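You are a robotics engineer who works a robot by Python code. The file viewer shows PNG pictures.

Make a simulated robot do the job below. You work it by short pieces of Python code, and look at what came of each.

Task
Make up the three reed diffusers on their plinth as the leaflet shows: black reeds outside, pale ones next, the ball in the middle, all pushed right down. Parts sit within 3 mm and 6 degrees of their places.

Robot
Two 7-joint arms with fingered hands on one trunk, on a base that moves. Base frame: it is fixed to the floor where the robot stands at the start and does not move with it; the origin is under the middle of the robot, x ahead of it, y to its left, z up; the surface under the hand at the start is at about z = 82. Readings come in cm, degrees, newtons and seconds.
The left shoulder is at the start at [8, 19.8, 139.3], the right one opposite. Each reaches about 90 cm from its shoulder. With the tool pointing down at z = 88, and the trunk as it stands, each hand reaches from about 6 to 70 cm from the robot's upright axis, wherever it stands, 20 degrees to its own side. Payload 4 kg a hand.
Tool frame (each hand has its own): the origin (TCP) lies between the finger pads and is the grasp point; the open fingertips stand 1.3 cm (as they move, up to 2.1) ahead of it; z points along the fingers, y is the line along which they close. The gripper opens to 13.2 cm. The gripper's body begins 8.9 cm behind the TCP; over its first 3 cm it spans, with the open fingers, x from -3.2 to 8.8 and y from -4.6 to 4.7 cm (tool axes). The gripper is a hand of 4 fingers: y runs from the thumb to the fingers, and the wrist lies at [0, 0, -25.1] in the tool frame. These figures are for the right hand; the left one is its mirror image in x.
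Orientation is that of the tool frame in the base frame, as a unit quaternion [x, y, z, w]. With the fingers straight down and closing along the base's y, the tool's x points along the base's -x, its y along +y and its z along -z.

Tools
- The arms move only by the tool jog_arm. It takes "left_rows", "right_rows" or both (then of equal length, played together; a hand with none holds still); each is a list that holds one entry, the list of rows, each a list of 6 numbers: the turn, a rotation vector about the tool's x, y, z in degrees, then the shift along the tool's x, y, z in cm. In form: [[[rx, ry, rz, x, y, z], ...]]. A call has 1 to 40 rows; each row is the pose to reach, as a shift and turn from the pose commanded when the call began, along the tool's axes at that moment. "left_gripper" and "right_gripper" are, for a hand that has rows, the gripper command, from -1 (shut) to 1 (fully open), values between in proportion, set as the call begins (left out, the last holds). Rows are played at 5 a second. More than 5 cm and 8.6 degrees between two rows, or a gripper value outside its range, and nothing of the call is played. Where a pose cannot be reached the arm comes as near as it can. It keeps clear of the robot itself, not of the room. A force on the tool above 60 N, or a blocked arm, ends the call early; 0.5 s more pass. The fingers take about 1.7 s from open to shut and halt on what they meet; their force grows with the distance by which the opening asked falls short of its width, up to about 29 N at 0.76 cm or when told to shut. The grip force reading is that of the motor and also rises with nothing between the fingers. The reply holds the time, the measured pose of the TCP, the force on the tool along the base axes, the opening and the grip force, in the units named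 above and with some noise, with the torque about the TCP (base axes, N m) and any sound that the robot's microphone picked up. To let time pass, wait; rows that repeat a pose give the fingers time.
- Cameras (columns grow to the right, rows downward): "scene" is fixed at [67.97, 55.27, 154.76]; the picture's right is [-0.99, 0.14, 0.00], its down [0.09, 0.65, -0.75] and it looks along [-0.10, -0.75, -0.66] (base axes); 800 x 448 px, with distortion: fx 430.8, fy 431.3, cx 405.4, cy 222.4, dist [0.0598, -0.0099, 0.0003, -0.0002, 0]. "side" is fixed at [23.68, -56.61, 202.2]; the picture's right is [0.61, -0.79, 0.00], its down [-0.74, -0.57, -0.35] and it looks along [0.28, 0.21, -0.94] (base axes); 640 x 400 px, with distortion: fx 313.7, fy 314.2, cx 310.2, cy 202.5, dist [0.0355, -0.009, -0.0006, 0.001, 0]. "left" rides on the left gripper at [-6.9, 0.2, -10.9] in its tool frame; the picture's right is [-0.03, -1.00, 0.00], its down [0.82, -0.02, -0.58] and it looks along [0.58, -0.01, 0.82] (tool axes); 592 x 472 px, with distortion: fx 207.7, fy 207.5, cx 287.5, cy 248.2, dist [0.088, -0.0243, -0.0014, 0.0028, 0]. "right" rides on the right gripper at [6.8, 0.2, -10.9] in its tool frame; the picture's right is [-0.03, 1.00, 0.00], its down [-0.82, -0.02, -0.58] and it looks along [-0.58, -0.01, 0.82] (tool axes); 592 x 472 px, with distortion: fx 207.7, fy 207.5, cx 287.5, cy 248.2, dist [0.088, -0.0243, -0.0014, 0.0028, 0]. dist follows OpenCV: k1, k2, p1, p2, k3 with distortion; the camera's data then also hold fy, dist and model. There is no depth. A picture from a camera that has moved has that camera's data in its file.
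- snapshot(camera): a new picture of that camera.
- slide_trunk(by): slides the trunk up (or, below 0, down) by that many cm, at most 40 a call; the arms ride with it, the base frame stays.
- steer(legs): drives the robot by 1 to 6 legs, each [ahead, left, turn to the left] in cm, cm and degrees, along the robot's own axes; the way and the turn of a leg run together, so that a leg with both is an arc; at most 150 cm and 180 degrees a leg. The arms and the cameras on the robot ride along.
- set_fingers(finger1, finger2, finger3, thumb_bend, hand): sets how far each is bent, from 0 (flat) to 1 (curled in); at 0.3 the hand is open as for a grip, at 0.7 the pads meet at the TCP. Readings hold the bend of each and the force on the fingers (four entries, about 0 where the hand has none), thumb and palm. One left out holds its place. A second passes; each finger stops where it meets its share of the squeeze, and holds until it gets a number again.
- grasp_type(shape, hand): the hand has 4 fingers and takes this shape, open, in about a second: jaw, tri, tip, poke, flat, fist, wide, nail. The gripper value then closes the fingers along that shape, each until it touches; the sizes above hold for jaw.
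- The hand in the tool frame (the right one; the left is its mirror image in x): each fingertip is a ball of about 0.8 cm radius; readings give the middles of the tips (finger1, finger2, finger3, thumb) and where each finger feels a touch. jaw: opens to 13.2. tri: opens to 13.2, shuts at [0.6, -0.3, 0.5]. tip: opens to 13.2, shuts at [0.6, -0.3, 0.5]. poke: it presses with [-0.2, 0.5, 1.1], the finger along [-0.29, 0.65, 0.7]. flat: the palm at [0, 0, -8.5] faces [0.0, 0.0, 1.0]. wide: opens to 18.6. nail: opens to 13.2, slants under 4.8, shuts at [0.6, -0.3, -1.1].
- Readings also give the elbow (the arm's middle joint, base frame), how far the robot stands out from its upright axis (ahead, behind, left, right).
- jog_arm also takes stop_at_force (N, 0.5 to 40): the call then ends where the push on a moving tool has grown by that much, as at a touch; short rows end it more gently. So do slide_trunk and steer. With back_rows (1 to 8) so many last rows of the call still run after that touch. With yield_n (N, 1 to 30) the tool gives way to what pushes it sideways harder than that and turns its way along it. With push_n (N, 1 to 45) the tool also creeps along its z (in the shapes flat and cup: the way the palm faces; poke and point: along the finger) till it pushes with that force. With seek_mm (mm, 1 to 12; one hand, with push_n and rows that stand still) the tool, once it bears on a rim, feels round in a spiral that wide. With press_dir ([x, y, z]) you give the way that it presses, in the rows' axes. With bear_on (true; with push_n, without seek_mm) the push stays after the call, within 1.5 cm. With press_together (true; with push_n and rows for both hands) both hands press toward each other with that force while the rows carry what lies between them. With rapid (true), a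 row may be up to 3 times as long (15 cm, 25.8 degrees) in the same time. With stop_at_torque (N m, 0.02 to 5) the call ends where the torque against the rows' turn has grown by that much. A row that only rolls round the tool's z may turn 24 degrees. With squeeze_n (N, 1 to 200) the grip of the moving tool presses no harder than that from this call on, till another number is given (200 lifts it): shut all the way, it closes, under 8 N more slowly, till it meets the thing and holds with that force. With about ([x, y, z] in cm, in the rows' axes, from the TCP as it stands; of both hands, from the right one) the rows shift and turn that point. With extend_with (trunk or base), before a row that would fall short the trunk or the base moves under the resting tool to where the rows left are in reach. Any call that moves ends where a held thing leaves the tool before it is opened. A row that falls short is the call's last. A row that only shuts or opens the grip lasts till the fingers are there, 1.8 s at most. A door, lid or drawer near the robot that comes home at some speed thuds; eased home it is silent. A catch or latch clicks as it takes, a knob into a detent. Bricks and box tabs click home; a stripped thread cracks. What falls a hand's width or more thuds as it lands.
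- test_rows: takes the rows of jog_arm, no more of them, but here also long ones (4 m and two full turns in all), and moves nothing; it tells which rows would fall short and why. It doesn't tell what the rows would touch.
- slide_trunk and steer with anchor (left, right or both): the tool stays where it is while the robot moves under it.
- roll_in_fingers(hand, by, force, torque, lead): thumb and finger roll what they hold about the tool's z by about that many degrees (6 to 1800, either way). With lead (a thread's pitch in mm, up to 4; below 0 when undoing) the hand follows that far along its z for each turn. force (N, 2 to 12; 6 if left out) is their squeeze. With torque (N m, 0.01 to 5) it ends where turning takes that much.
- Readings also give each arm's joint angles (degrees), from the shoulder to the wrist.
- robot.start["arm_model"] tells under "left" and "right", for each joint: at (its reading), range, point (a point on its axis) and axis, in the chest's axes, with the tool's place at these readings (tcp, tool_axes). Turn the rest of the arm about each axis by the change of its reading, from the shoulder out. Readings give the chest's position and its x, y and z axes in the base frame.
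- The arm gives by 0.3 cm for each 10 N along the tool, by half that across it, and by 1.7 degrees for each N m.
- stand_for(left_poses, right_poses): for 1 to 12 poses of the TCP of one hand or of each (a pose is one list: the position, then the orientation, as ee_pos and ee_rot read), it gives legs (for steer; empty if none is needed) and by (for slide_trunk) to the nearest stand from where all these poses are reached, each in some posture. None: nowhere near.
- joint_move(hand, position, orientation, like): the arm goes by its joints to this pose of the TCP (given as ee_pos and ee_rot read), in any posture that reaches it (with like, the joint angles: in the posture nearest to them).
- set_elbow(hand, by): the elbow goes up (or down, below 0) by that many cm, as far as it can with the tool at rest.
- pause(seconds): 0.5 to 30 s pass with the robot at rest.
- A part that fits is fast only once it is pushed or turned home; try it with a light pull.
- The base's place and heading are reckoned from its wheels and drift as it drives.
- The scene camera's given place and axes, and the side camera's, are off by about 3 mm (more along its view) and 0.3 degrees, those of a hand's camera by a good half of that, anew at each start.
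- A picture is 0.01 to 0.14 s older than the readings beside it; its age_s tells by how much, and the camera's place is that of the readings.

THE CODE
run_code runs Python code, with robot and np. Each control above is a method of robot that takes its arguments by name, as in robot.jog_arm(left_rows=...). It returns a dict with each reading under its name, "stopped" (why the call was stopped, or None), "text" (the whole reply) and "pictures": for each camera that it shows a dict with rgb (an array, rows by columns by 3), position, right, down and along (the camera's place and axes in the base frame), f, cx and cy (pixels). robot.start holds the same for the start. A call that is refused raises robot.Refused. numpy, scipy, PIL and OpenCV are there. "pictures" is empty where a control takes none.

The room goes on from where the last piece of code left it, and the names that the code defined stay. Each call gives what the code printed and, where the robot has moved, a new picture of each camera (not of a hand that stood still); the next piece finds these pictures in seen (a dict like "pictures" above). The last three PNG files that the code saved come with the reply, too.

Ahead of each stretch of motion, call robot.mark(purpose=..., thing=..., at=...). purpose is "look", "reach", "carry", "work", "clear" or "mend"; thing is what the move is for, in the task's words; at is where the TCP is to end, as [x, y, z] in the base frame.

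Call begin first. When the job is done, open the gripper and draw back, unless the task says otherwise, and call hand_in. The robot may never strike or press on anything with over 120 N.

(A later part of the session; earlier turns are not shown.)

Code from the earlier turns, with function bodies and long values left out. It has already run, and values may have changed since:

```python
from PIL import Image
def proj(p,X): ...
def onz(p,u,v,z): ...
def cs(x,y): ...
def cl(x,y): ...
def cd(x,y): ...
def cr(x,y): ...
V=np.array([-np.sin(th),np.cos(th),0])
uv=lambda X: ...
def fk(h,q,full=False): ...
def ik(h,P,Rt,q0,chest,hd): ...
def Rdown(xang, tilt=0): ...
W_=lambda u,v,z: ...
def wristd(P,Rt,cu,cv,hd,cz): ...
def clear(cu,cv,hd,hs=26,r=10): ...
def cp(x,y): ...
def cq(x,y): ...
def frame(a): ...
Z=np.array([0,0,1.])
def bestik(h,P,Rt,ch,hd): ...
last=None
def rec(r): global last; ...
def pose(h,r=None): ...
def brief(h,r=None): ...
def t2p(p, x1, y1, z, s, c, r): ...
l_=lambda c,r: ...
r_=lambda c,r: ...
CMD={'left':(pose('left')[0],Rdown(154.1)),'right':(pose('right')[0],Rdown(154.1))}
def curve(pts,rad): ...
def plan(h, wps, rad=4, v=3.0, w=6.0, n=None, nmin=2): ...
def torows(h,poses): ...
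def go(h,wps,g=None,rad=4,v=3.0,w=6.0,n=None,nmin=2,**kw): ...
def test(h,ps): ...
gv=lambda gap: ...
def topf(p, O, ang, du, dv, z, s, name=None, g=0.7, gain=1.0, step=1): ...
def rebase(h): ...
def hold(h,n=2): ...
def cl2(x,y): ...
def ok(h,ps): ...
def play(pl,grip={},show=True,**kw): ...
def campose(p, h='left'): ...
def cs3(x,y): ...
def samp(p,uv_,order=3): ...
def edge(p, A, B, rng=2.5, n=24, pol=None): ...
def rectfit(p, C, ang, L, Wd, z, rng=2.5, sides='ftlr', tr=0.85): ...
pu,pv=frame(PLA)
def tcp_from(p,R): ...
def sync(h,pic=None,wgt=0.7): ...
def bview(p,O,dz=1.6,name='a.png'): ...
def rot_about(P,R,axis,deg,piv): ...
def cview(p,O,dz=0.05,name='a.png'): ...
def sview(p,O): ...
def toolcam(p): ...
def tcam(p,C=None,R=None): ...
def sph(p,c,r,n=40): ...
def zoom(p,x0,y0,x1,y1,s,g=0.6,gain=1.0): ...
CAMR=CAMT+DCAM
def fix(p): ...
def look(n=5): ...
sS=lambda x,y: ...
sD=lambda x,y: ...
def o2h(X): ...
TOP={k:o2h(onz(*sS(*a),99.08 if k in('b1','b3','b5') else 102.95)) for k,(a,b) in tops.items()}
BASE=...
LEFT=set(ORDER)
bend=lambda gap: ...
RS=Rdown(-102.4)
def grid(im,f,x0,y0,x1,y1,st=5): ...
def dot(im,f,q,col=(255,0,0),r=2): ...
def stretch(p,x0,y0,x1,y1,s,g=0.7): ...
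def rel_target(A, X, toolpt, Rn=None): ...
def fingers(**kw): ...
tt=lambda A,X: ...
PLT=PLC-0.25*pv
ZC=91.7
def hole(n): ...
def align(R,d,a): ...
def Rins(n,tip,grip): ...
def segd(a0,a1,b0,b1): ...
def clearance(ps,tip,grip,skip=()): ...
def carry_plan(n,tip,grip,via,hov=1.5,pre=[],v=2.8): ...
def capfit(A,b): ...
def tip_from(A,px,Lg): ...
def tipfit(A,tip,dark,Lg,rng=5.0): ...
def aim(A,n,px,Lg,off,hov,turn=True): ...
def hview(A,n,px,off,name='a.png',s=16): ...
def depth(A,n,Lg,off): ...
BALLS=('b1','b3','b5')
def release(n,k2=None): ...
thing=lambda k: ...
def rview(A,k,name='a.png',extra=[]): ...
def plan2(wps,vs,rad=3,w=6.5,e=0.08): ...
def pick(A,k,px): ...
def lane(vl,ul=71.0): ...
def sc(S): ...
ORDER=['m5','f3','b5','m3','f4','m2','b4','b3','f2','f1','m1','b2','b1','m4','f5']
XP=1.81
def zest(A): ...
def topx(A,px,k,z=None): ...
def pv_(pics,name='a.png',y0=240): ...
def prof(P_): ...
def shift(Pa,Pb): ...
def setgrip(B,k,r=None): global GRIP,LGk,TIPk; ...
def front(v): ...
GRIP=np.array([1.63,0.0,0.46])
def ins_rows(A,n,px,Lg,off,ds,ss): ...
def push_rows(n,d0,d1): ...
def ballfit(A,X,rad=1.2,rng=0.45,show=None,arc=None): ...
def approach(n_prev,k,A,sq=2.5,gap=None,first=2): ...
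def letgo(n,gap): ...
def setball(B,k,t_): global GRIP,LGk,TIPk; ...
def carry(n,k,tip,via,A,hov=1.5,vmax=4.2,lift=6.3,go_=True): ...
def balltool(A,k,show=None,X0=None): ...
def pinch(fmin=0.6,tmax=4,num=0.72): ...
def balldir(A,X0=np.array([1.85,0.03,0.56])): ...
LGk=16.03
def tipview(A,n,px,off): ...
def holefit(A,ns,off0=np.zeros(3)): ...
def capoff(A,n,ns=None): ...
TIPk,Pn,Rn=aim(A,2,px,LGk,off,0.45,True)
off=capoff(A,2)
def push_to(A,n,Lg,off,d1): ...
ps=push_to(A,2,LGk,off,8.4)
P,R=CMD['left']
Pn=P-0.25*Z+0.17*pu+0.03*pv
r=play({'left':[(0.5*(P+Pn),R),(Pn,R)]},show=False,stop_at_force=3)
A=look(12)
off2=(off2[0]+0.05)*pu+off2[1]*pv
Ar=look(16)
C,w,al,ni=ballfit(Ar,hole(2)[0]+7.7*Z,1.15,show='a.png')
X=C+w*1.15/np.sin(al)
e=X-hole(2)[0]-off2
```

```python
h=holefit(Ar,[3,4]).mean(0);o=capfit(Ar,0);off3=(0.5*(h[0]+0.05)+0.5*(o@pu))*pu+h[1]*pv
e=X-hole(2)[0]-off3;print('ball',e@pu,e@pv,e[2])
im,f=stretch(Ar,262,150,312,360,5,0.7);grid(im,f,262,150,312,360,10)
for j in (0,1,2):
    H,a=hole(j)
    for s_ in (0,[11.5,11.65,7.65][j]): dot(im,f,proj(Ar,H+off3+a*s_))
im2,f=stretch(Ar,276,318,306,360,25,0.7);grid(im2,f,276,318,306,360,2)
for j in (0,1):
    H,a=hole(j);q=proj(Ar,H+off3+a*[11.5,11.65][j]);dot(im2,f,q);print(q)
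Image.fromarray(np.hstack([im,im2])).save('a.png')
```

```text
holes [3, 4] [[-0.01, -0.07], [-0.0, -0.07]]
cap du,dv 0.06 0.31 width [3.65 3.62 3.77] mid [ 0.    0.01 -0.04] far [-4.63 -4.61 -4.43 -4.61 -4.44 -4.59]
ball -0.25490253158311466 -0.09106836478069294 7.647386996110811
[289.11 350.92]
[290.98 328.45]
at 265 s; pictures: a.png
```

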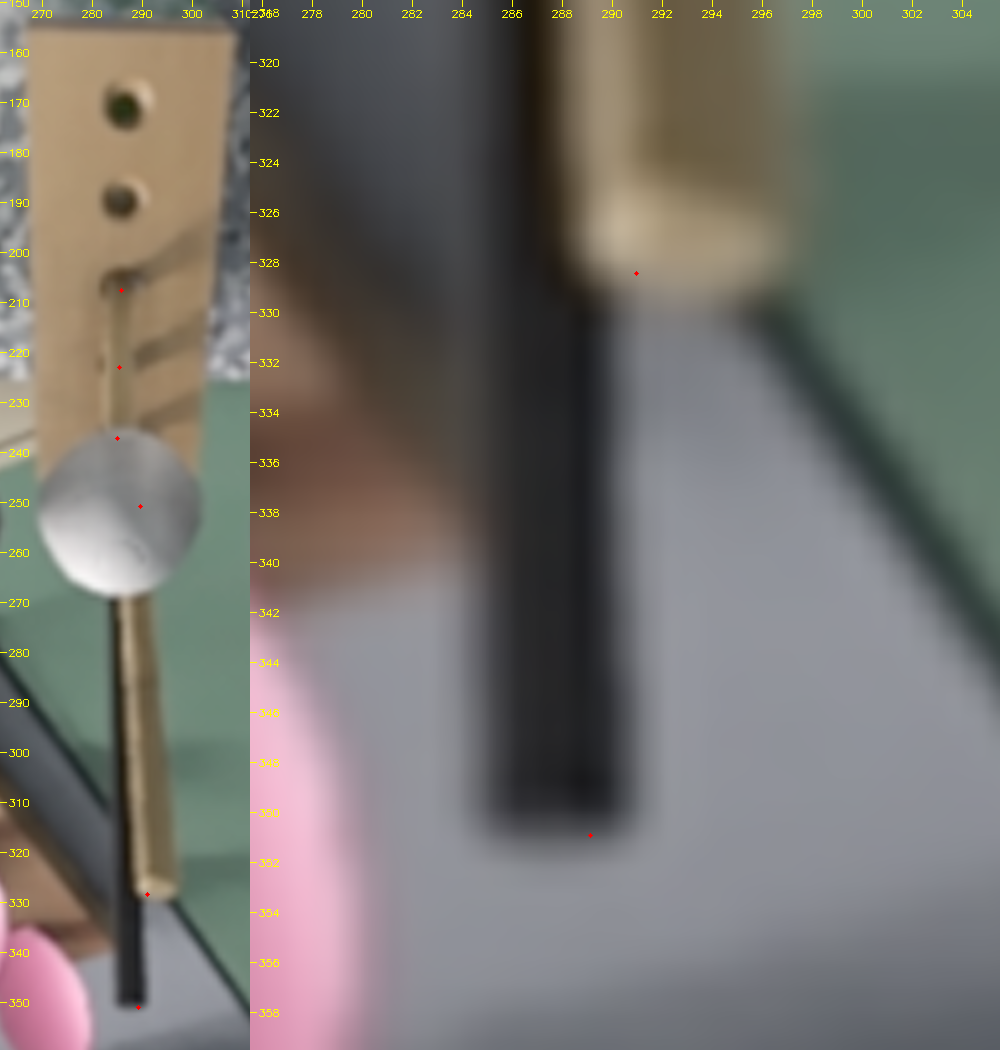

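```python
def rise(n,h=3.2):
    P,R=CMD['left'];a=hole(n)[1]
    robot.mark(purpose='clear',thing=thing(ORDER[n]),at=[float(x) for x in P+h*a])
    return go('left',[(P+h*a,R)],v=1.4,show=False)
def approach(n_prev,k,A=None,gap=None,sq=2.5):
    if A is not None: CMD['left']=(0.5*(A['tcp']+pose('left')[0]),CMD['left'][1])
    P,R=CMD['left'];a=hole(n_prev)[1];ball=k in BALLS
    E=TOP[k]+(XP-0.6)*V+(0.55 if ball else -0.7)*Z;q=uv(E)
    up=P+a*(106.8-P[2])/a[2]
    mid=W_(70,min(0,q[1]-12),108)
    wps=[(up,R),(mid,Rdown(-112)),(np.r_[E[:2],107.4]-1.6*V,RS),(E-0.9*V+1.6*Z,RS),(E-0.8*V,RS),(E,RS)]
    ps=plan2(wps,[2.0,3.0,4.3,2.8,1.5,0.7,0.6],rad=2.5,e=0.08)
    robot.mark(purpose='reach',thing=thing(k),at=[float(x) for x in E+0.6*V])
    if ok('left',ps): return play({'left':ps},{'left':gv(gap or (3.2 if ball else 1.5))},squeeze_n=7 if ball else sq)
CMD['left']=(0.5*(Ar['tcp']+pose('left')[0]),CMD['left'][1])
rise(2)
n=3;k='m3'
r=approach(2,k)
A0=look(10);rview(A0,k);print(A0['tcp'],last['left_fingertips'],last.get('left_touch'))
```

```text
left t 272.2 stop None P [ 75.59   7.81 101.98] xang -102.3 z [-0.0072, -0.0006, -1.0] F [-0.1, 0.5, 0.6] gap 1.56 grip 0.1 q [36.3, 16.0, 54.0, 31.2, 135.1, 126.8, -67.7]
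   err [-0.19 -0.01 -0.27] [-0.04  0.41  0.06]
top px [292.98 260.76]
[ 75.49   7.94 102.03] [[-1.77, 1.49, 0.52], [1.8, 1.46, 0.51], [1.77, -1.49, 0.57], [-1.94, -1.61, 0.51]] None
at 272 s; pictures: scene, left, side, a.png
```

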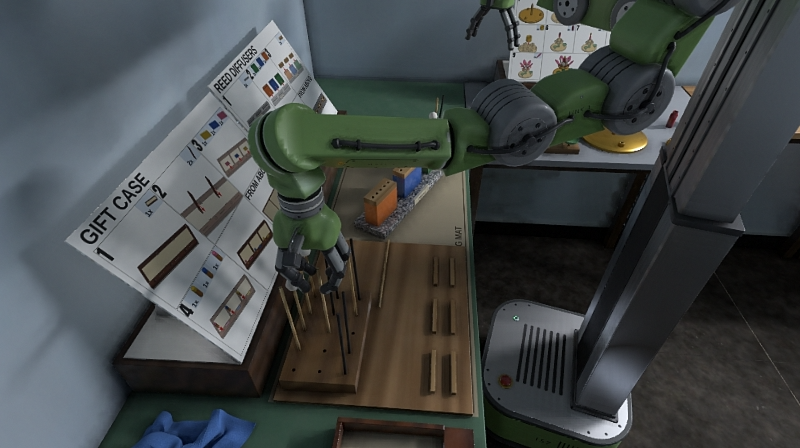

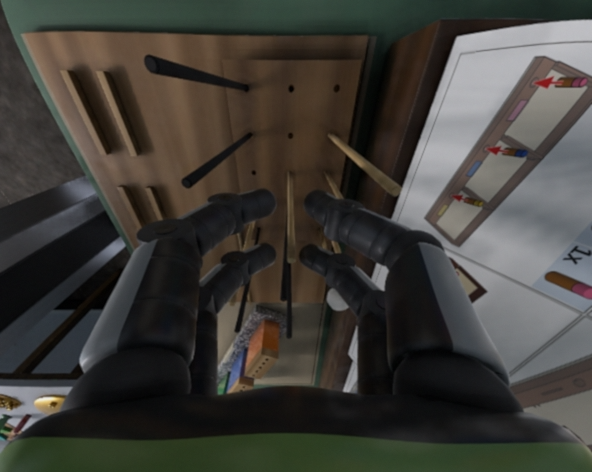

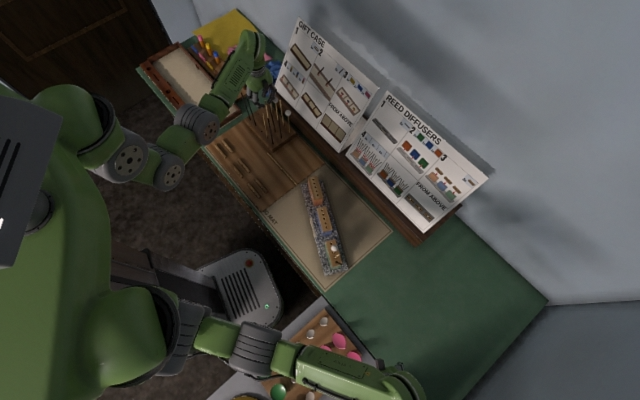

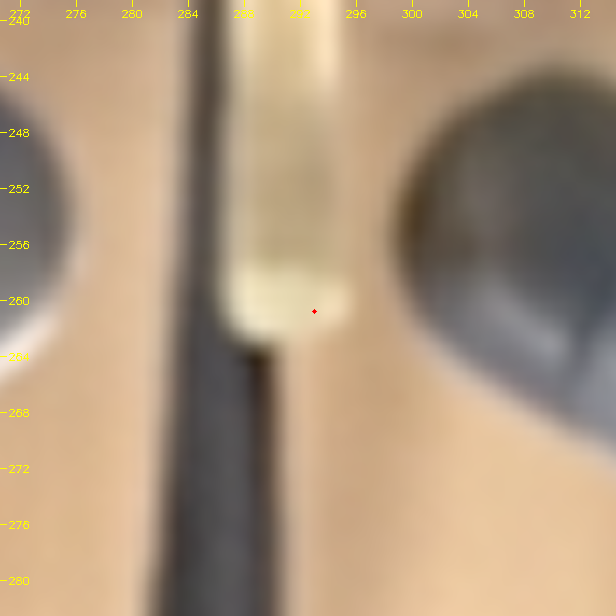

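```python
def slide(A,px,k,extra=0.12):
    t_,g_=topx(A,px,k);P,R=CMD['left'];dx=g_[0]-XP
    Pn=P+R@np.array([dx+(-extra if dx<0 else extra),g_[1]-0.02,0])
    go('left',[(Pn,R)],v=0.6,show=False,nmin=2 if abs(dx)>0.3 else 1)
    B=look(10);z=zest(B);q=proj(tcam(B,CAMR),np.array([XP-(g_[0]-t_[0]),0.02,z-TOP[k][2]]))
    x0,y0=272,246;im,f=stretch(B,x0,y0,x0+32,y0+32,22);grid(im,f,x0,y0,x0+32,y0+32,2);dot(im,f,q,(0,255,0),3);Image.fromarray(im).save('a.png')
    print('z %.2f -> %.2f (%.2f %.2f) target px'%(zest_prev[0],z,B['tcp'][2],pose('left')[0][2]),q);return B
zest_prev=[zest(A0)]
B=slide(A0,(291.0,260.2),k)
```

```text
top in tool [ 1.21 -0.17 -0.95] at pinch [ 1.18 -0.2   0.45] z 102.00
z 102.00 -> 101.95 (101.94 101.96) target px [287.54 268.64]
at 273 s; pictures: scene, left, side, a.png
```

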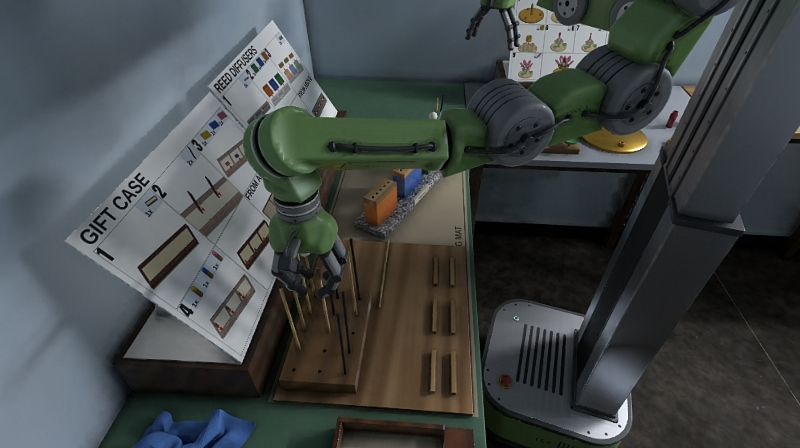

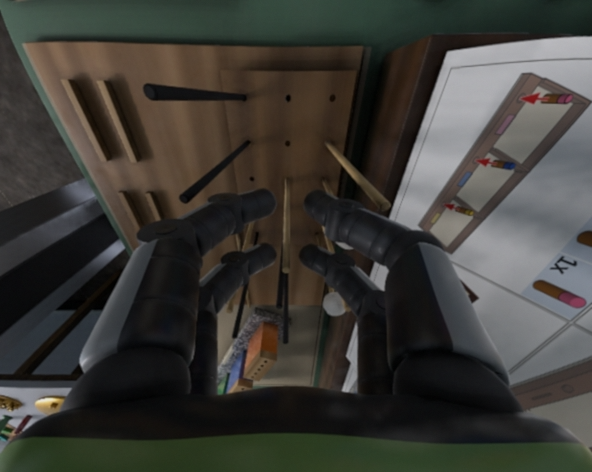

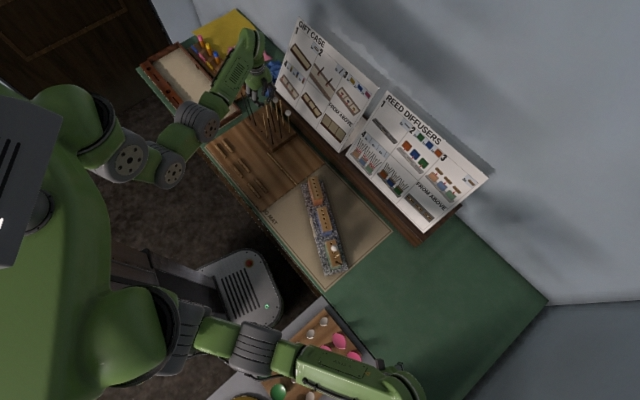

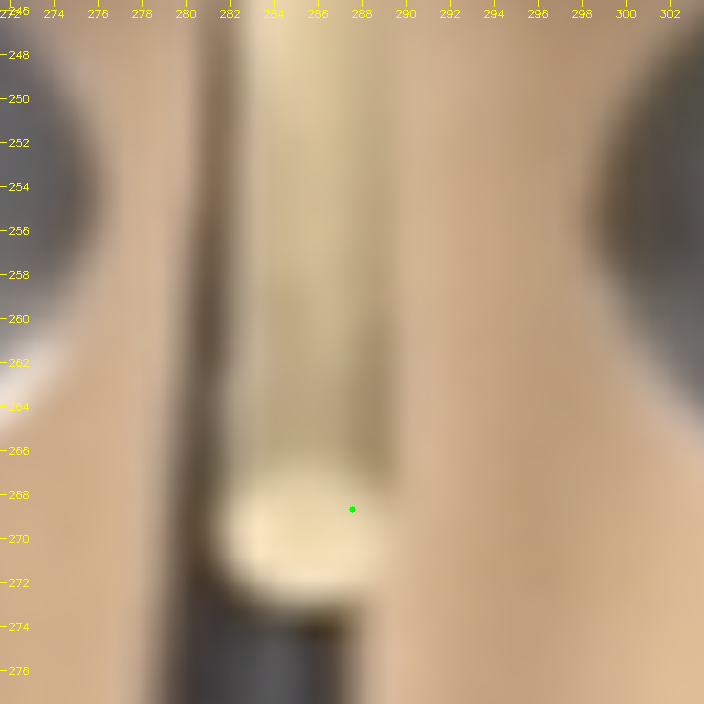

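```python
zest_prev=[zest(B)]
B=slide(B,(285.6,269.9),k,extra=0.02)
```

```text
top in tool [ 1.95  0.14 -1.  ] at pinch [1.92 0.13 0.45] z 101.95
z 101.95 -> 101.91 (101.90 101.92) target px [287.54 269.07]
at 273 s; pictures: scene, side, a.png
```

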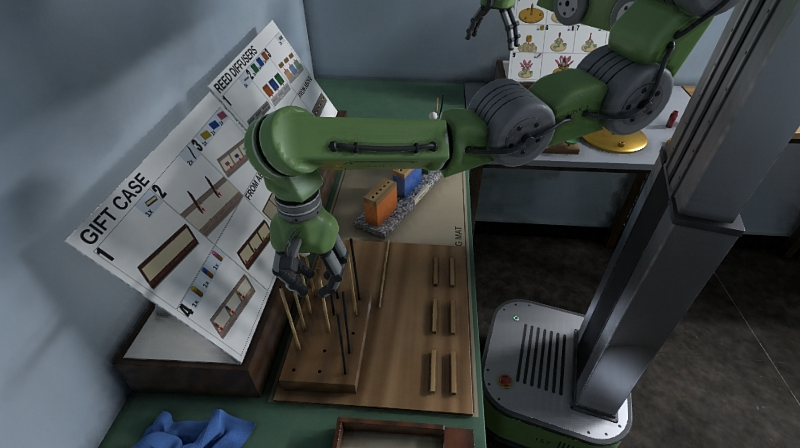

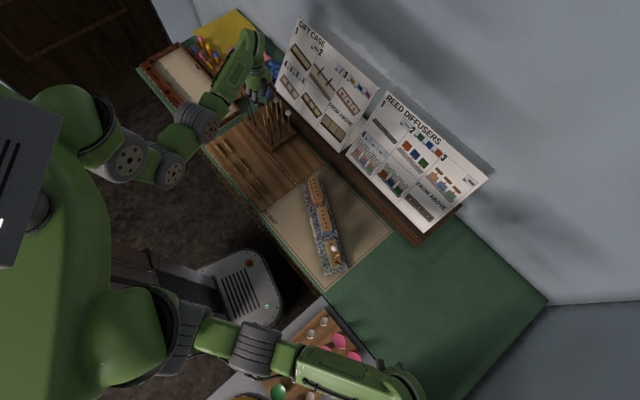

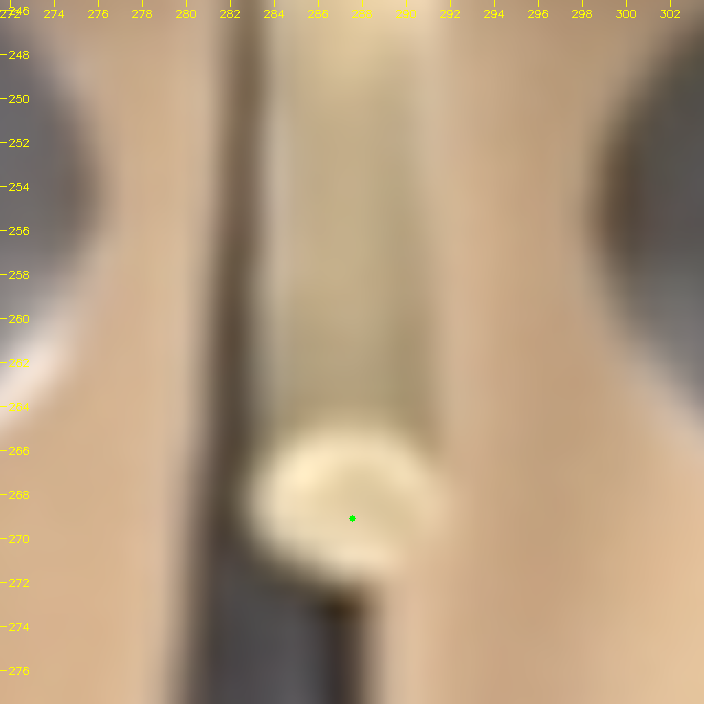

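```python
r=pinch(fmin=0.7);B1=look(10);pv_([B,B1],y0=244)
```

```text
.. 274.2 [0.0, 0.0] 1.31 -1.31
  .. 274.7 [0.1, 0.0] 1.03 -1.09
  .. 275.2 [0.3, 0.3] 1.06 -0.97
pinch 275.7 [0.1, 1.3, 1.3, 0.0, 0.1, 0.0] [[1.77, 0.86, 0.38], [1.82, -0.92, 0.44]] [None, [1.89, 0.3, 0.44], [1.93, -0.21, 0.31], None]
at 276 s; pictures: scene, side, a.png
```

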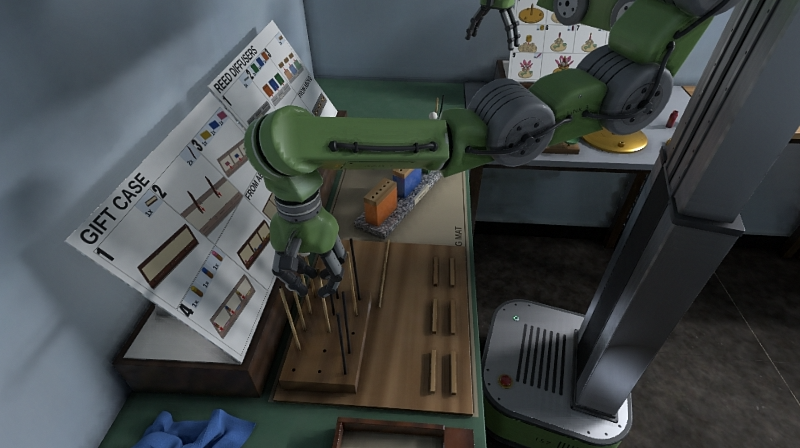

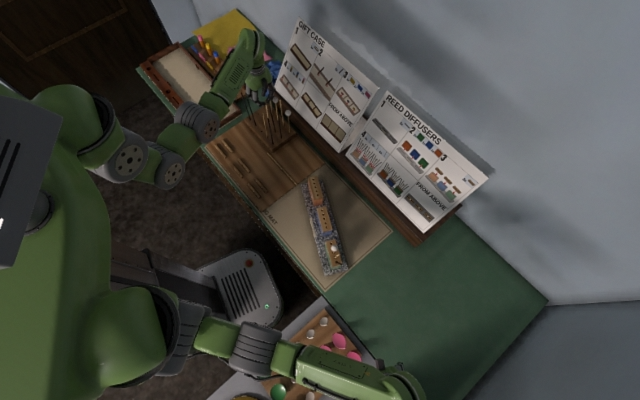

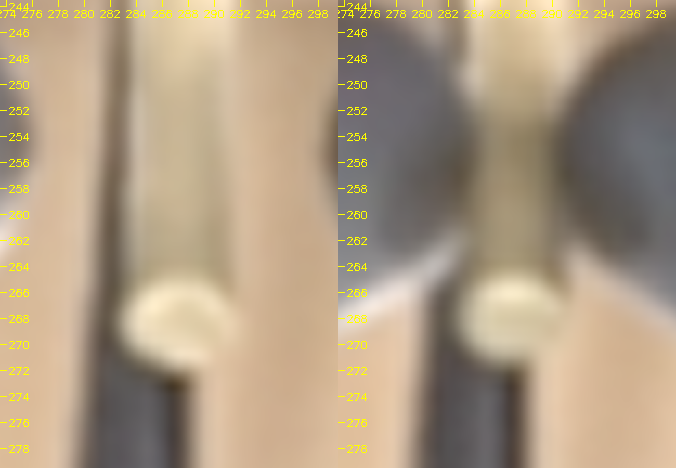

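```python
def topshift(Pa,Pb,yc):
    def prof(P_):
        im=np.asarray(P_['rgb'],float);sub=np.log(im[yc-9:yc+9,286:289].mean(1)+10);return sub
    from scipy.interpolate import CubicSpline
    fa,fb=CubicSpline(np.arange(18),prof(Pa)).derivative(),CubicSpline(np.arange(18),prof(Pb)).derivative();ys=np.arange(2,15,0.25)
    ds=np.arange(-2,2,0.02);c=[np.sum(fa(ys-d/2)*fb(ys+d/2))/np.linalg.norm(fa(ys-d/2))/np.linalg.norm(fb(ys+d/2)) for d in ds];return round(ds[np.argmax(c)],2),round(max(c),2)
def lift1(k,n,h=1.6):
    ax=(TOP[k]-BASE[k])/np.linalg.norm(TOP[k]-BASE[k]);P,R=CMD['left']
    robot.mark(purpose='carry',thing=thing(k),at=[float(x) for x in hole(n)[0]+20*hole(n)[1]])
    r=go('left',[(P+h*ax,R)],v=0.4,show=False);print(r['time'],r['stopped'],r['left_finger forces'],r.get('left_touch'));return r
setgrip(B1,k)
r=lift1(k,n);B2=look(10);pv_([B1,B2],y0=244);print(topshift(B1,B2,267))
```

```text
grip [1.91 0.02 0.46] LG 18.59 tip [ 1.32 -0.11 19.04]
277.2 None [0.0, 1.1, 1.2, 0.0, 0.1, 0.0] [None, [1.81, 0.27, 0.35], [1.92, -0.16, 0.42], None]
(np.float64(0.14), np.float64(0.98))
at 277 s; pictures: scene, left, side, a.png
```

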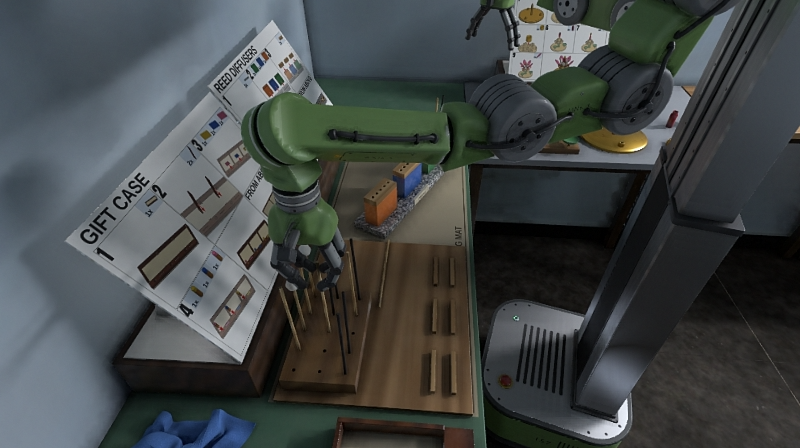

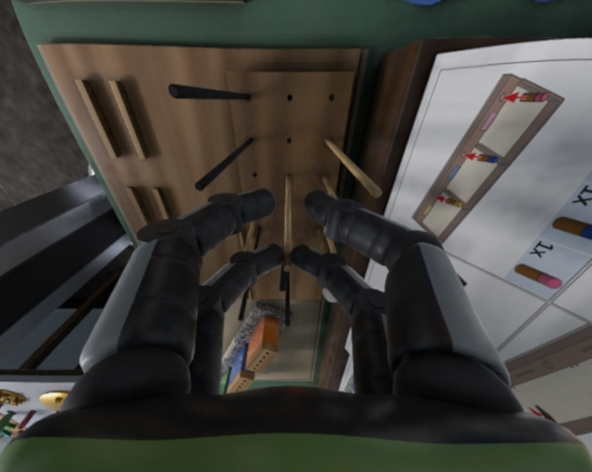

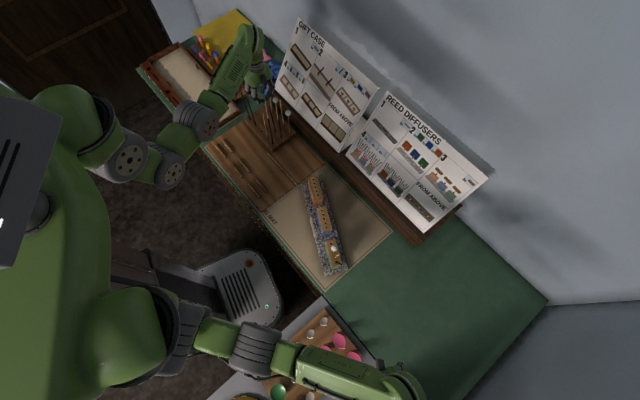

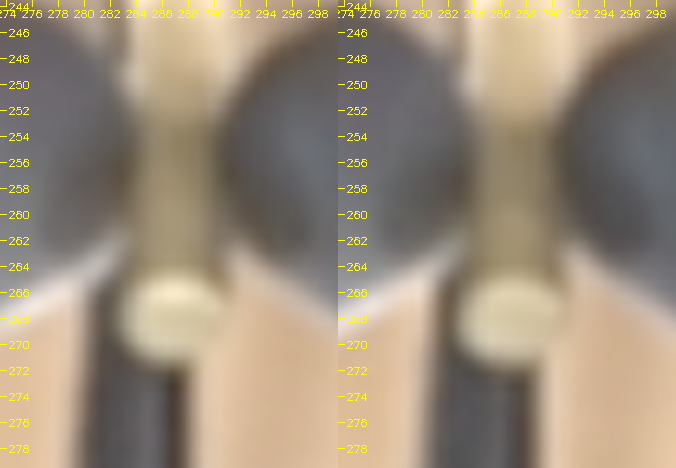

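```python
TILT=[-3,-2,0,3,4.5]
def Rhov(n,tip,tilt):
    t=np.radians(tilt);a=np.sin(t)*pv+np.cos(t)*Z;z=-a;y=-pu;R=np.array([np.cross(y,z),y,z]).T
    return align(R,tip-GRIP,a)
def carry(n,k,tip,via,A=None,hov=1.2,vmax=4.2,lift=6.3,go_=True):
    H,a=hole(n);Rn=Rhov(n,tip,TILT[n%5]);Rv=Rhov(n,tip,0)
    if A is not None: CMD['left']=(0.5*(A['tcp']+pose('left')[0]),CMD['left'][1])
    P,R=CMD['left']
    ax=(TOP[k]-BASE[k])/np.linalg.norm(TOP[k]-BASE[k])
    wps=[(P+lift*ax,R)];vs=[1.5,1.6]
    for X,v_ in via: wps.append((np.array(X)-R@tip,R));vs.append(v_)
    if n<10: wps.append((PLT+15*pv+94.8*Z-Rv@tip,Rv));vs.append(vmax)
    X=H+2.8*Z+3.0*pv
    wps.append((X-Rn@tip,Rn));vs.append(2.2);wps.append((H+hov*Z+0.2*pv-Rn@tip,Rn));vs.append(1.4)
    ps=plan2(wps,vs);LEFT.discard(k);cl=clearance(ps,tip,GRIP);print(len(ps),cl)
    if not go_: return ps
    robot.mark(purpose='carry',thing=thing(k),at=[float(x) for x in ps[-1][0]])
    if min(cl.values())>0.5 and ok('left',ps): return play({'left':ps})
    print('NOT MOVED')
GRIP[0]=1.88;TIPk[1]=0
via=[(W_(67.8,22.8,89.9),2.0),(W_(64.3,20.5,90.3),2.6),(W_(64.3,12,91),3.8),(W_(67,0,93.8),4.2)]
r=carry(n,k,TIPk,via,B2,lift=4.7)
if r is not None:
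    print(r['left_finger forces'],r.get('left_touch'))
    A=look(16);off=capoff(A,n);px=proj(tcam(A,CAMR),TIPk);print(px,topshift(B1,A,267))
    tipview(A,n,px,off);pv_([B1,A],'b.png',y0=244)
```

```text
28 {2: 0.8, 'caps': 1.2, 'f2': 2.69, 'm2': 2.93}
left t 283.9 stop None P [ 50.18 -45.06 111.91] xang -127.4 z [-0.0539, -0.0623, -0.9966] F [0.3, 0.6, -0.7] gap 1.56 grip 1.2 q [-30.8, 11.5, 70.2, 32.4, 125.0, 147.7, -38.7]
   err [ 0.25 -0.16  0.14] [0.15 0.16 0.16]
    ['left_touch: [-, [1.87, 0.21, 0.42], [1.8, -0.26, 0.46], -]']
[0.1, 1.1, 1.1, 0.1, 0.0, 0.0] [None, [1.87, 0.21, 0.42], [1.8, -0.26, 0.46], None]
cap du,dv 0.20 0.10 width [3.67 3.6  3.56] mid [-0.01  0.01  0.01] far [-4.82 -4.71 -4.57 -4.38 -4.45 -4.45]
holes [4] [[0.1, -0.02]]
off 0.18 0.01
[287.84 169.95] (np.float64(1.34), np.float64(0.6))
at 284 s; pictures: scene, left, side, a.png, c.png, b.png
```

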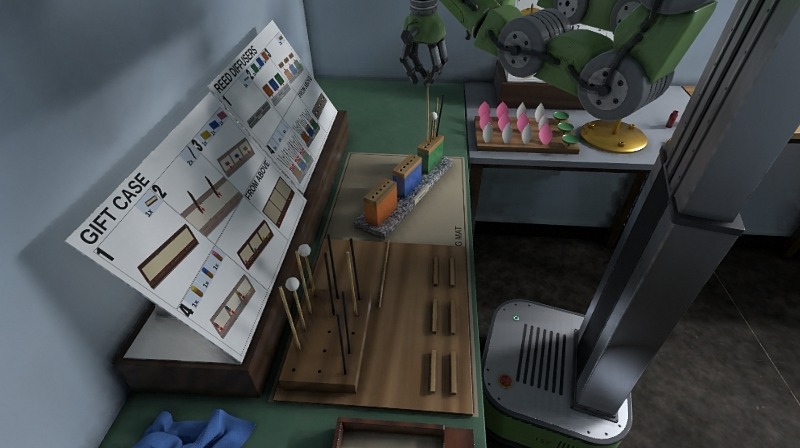

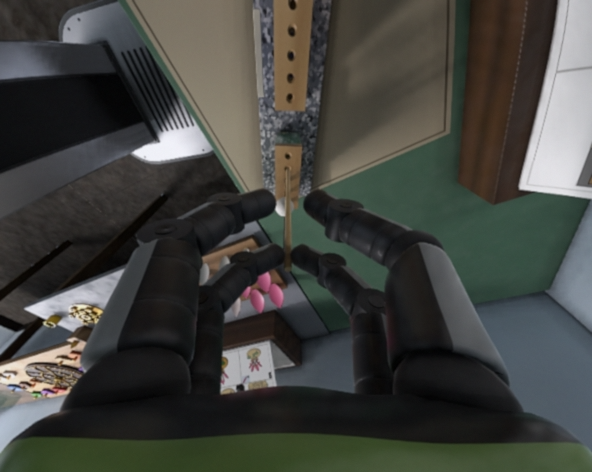

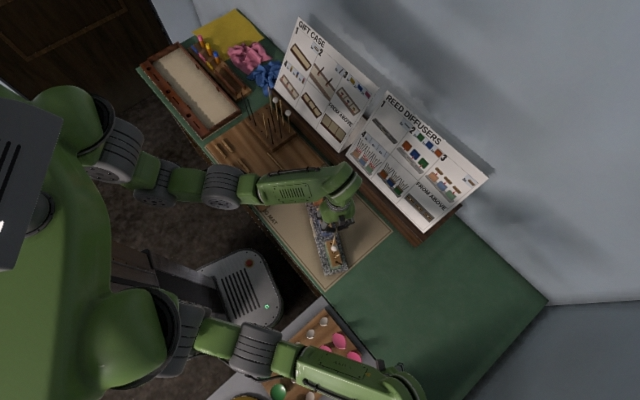

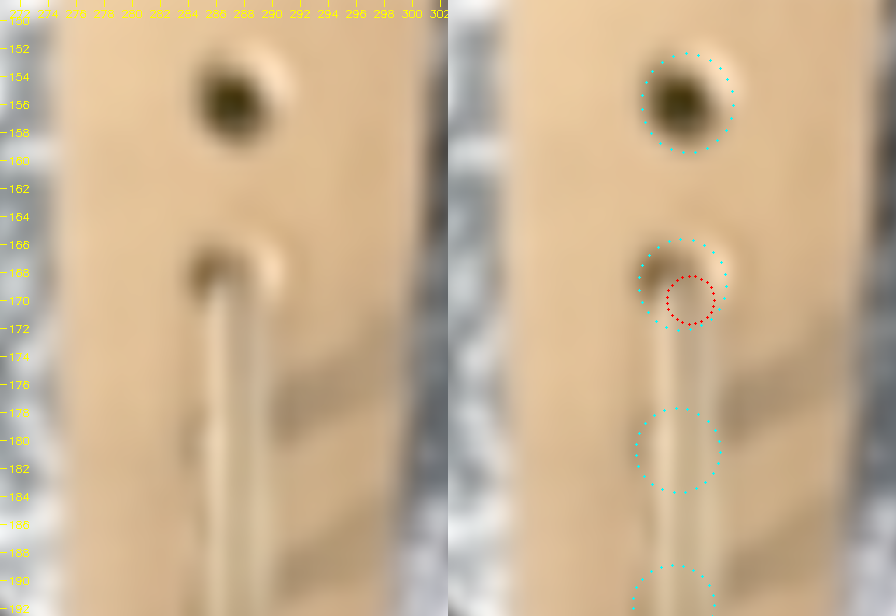

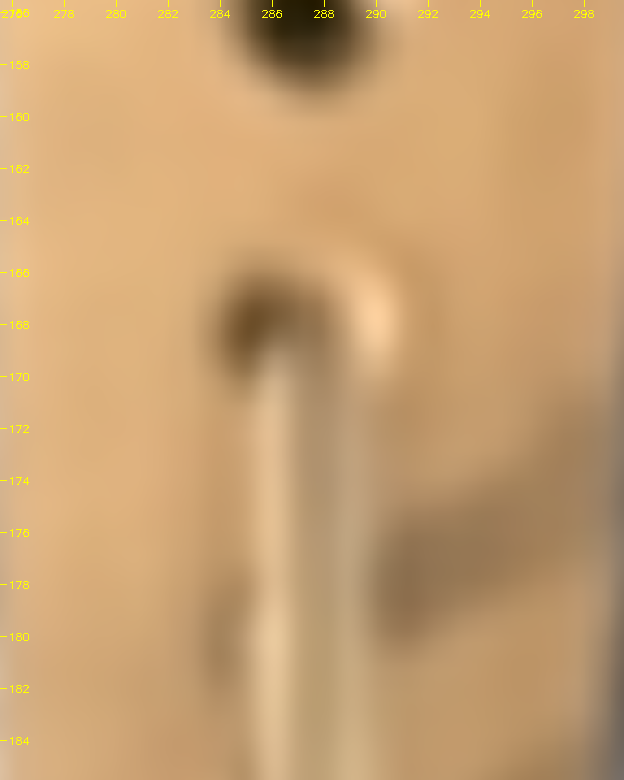

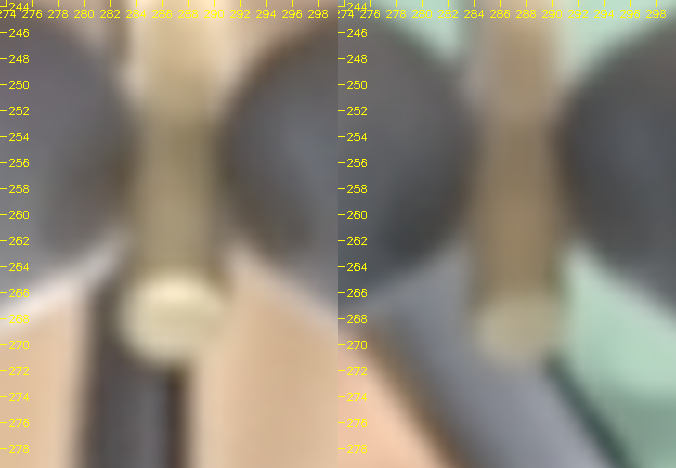

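```python
def aimv(A,n,px,Lg,off,hov):
    # translate so that the tip stands hov above the mouth, along the reed's own line
    tip=tip_from(A,px,Lg);H=hole(n)[0]+off;P,R=CMD['left'];X=A['tcp']+A['R']@tip;d=-A['R']@(tip-GRIP)/Lg
    e=X-H;lat=e-d*e[2]/d[2]
    print('tip tool',tip,'height %.2f lateral u %.2f v %.2f'%(e[2],lat@pu,lat@pv),'tilt u %.1f v %.1f'%(np.degrees(d@pu),np.degrees(d@pv)))
    return P+(H+hov*d-X),R
px=np.array([287.7,169.3])
Pn,Rn=aimv(A,n,px,LGk,off,0.45)
r=go('left',[(Pn,Rn)],v=0.6,show=False);print(r['left_finger forces'],r.get('left_touch'))
A=look(16);off=capoff(A,n);aimv(A,n,px,LGk,off,0.2);tipview(A,n,px,off)
```

```text
tip tool [ 1.23  0.02 19.04] height 1.32 lateral u 0.05 v 0.35 tilt u 0.3 v 2.6
[0.0, 1.0, 1.1, 0.0, 0.1, 0.1] [None, [1.99, 0.19, 0.37], [1.81, -0.29, 0.36], None]
cap du,dv 0.12 0.47 width [3.7  3.62 3.56] mid [-0.04 -0.   -0.01] far [-4.38 -4.38 -4.81 -4.59 -4.59 -4.59]
holes [4] [[0.03, -0.24]]
off 0.11 -0.06
tip tool [ 1.23  0.02 19.04] height 0.33 lateral u 0.07 v -0.10 tilt u 0.3 v 2.5
at 285 s; pictures: scene, left, side, a.png, c.png
```

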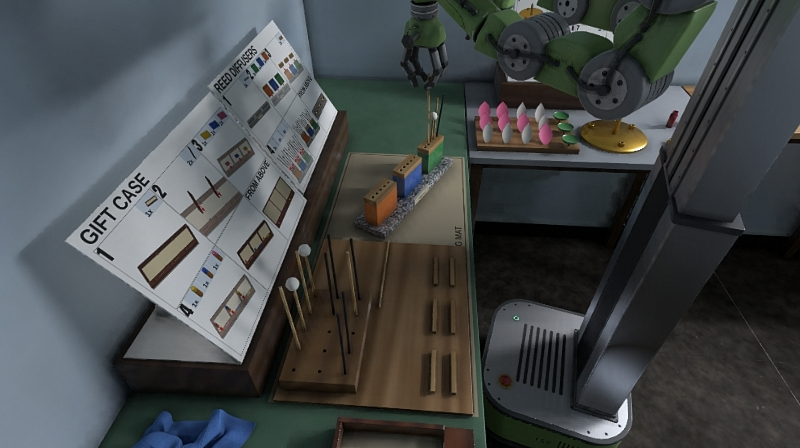

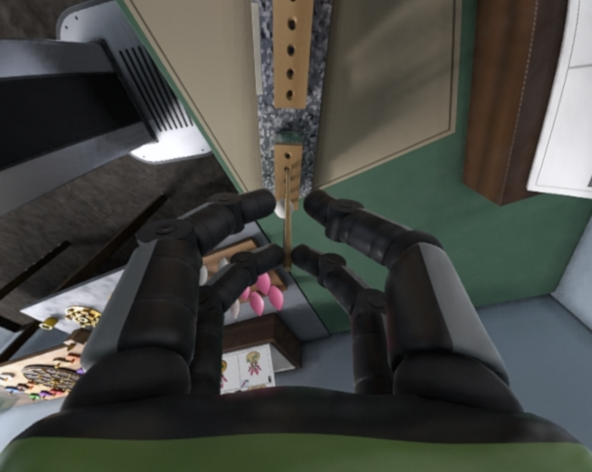

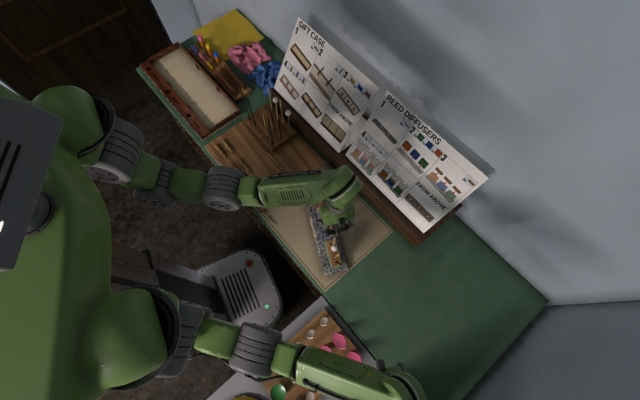

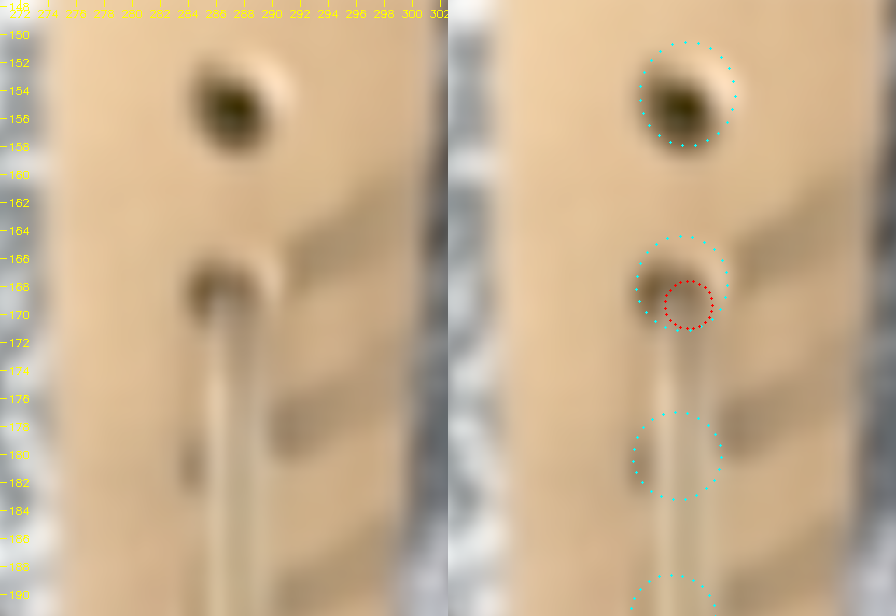

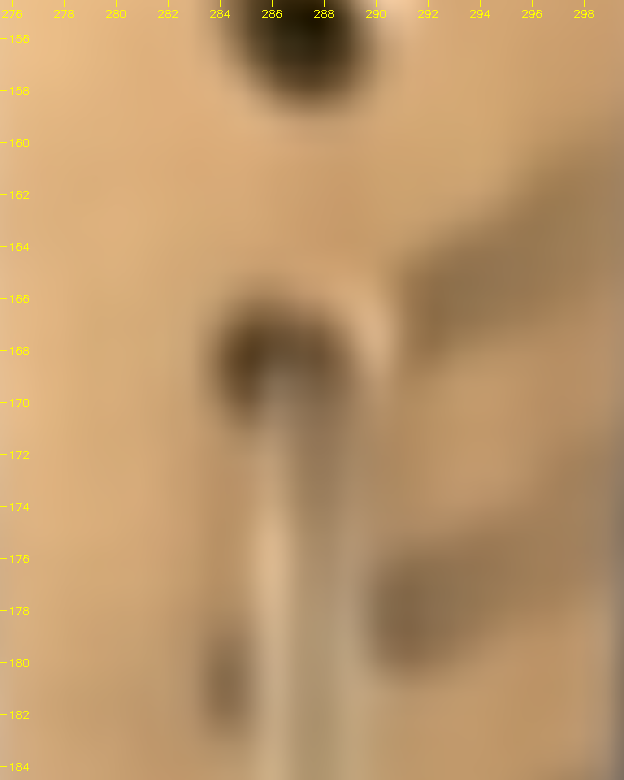

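```python
def capoff(A,n,ns=None):
    import io,contextlib
    with contextlib.redirect_stdout(io.StringIO()): o=capfit(A,n//5)
    b=n//5;C=PLT+13.0*(b-1)*pv+ZC*Z+(o@pu)*pu
    vv=[(onz(A,e[0][0],e[0][1],ZC)-C)@pv-4.6 for e in edge(A,C+1.4*pu+4.6*pv,C-1.4*pu+4.6*pv,rng=3,n=21)]
    ns=list(range(n+1,5*b+5)) if ns is None else ns
    print('edges u %.2f far %.2f near'%(o@pu,o@pv),np.round(vv,2))
    if not ns: o2=(o@pu)*pu+np.median(vv)*pv
    else:
        h=holefit(A,ns,(o@pu)*pu).mean(0);o2=(0.5*(o@pu)+0.5*(h[0]+0.07))*pu+(h[1]+0.03)*pv
    print('off %.2f %.2f'%(o2@pu,o2@pv));return o2
off=capoff(A,n);px=np.array([287.7,169.5])
def enter(A,n,px,Lg,off):
    H,a=hole(n)
    if n%5 in (0,4): ds,ss=[-0.2,0.05,0.3,0.45,0.6,0.75,0.95,1.2,1.6],[0,0,0.08,0.28,0.52,0.75,0.92,1,1]
    else: ds,ss=[-0.2,0.05,0.3,0.6,1.0,1.6],[0,0,0.15,0.5,0.85,1]
    ps=ins_rows(A,n,px,Lg,off,ds,ss)
    robot.mark(purpose='work',thing=thing(ORDER[n]),at=[float(x) for x in ps[-1][0]-6.8*a])
    r=play({'left':ps},show=False);print(r['stopped'],r['left_finger forces'],r.get('left_touch'))
    A2_=look(12);o=capoff(A2_,n);depth(A2_,n,Lg,o);hview(A2_,n,px,o,s=14);return A2_,o
Aprev=A;A,off=enter(A,n,px,LGk,off);pv_([Aprev,A],'b.png',y0=244)
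```

```text
edges u 0.12 far 0.47 near [-0.16 -0.11 -0.11]
holes [4] [[0.03, -0.24]]
off 0.11 -0.21
None [0.1, 1.2, 1.2, 0.0, 0.0, 0.0] [None, [1.89, 0.25, 0.46], [1.78, -0.32, 0.37], None]
edges u 0.06 far 0.06 near [0.08 0.08 0.08]
holes [4] [[-0.03, -0.04]]
off 0.05 -0.01
depth 1.67 grip lateral u -0.05 t -0.10
at 286 s; pictures: scene, left, side, a.png, b.png
```

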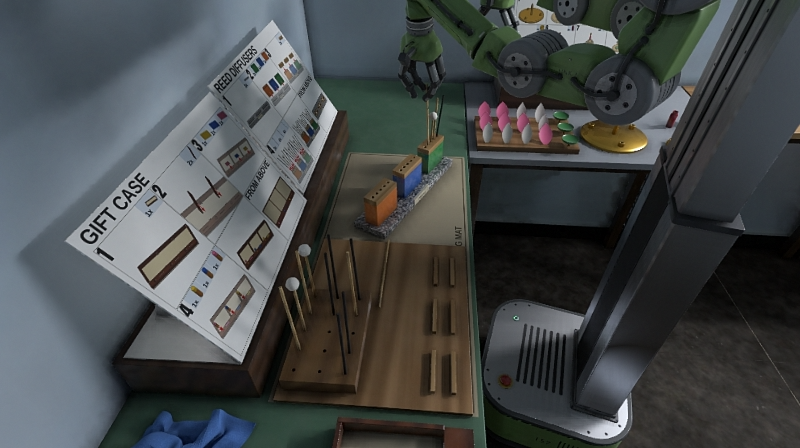

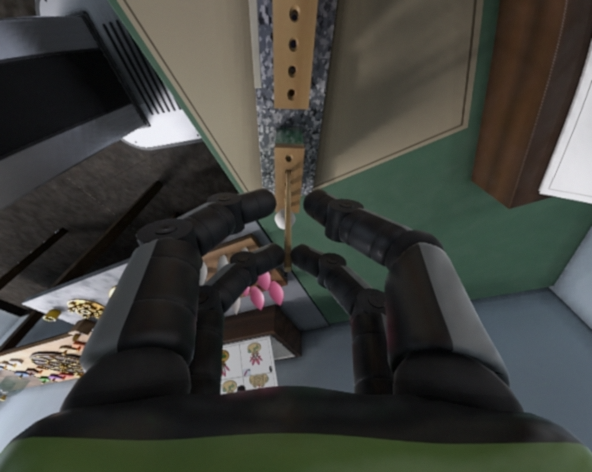

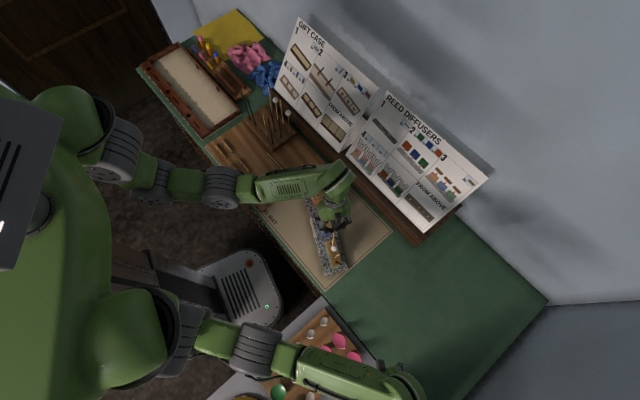

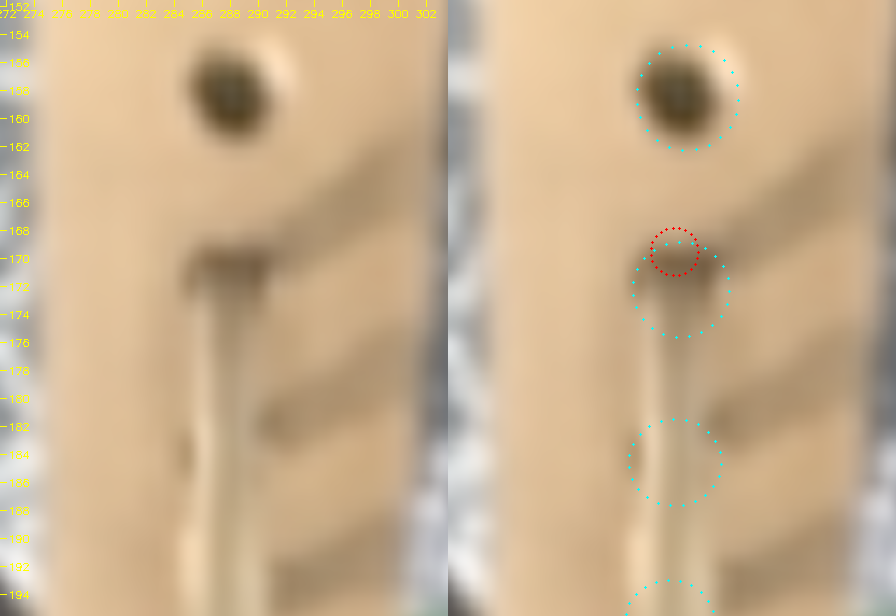

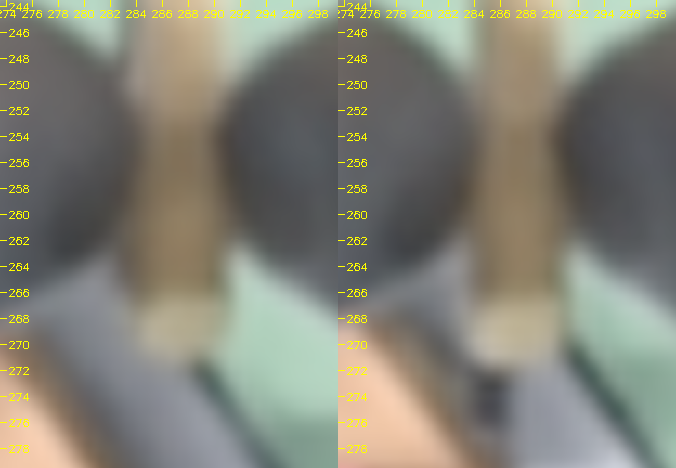

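```python
FLOOR=[8.6,8.43,8.36,8.43,8.6]
def pushdown(A,n,Lg,off,extra=0.05):
    ps=push_to(A,n,Lg,off,FLOOR[n%5]+extra)
    r=play({'left':ps},show=False,stop_at_force=3);print(r['stopped'],r['left_finger forces'],r.get('left_touch'),r['left_wrist_force'])
    A2_=look(12);o=capoff(A2_,n);d=depth(A2_,n,Lg,o);print('z',zest(A2_)-A2_['tcp'][2]);return A2_,o,d
Aprev=A;A,off,d_=pushdown(A,n,LGk,off);pv_([Aprev,A],'b.png',y0=244)
```

```text
None [0.0, 1.3, 1.3, 0.1, 0.1, 0.0] [None, [1.95, 0.22, 0.38], [1.83, -0.28, 0.42], None] [0.6, 0.5, 1.2]
edges u 0.12 far -0.07 near [-0.06 -0.02 -0.03]
holes [4] [[0.04, -0.17]]
off 0.11 -0.14
depth 8.38 grip lateral u -0.07 t -0.04
z 0.028053709030132268
at 290 s; pictures: scene, left, side, b.png
```

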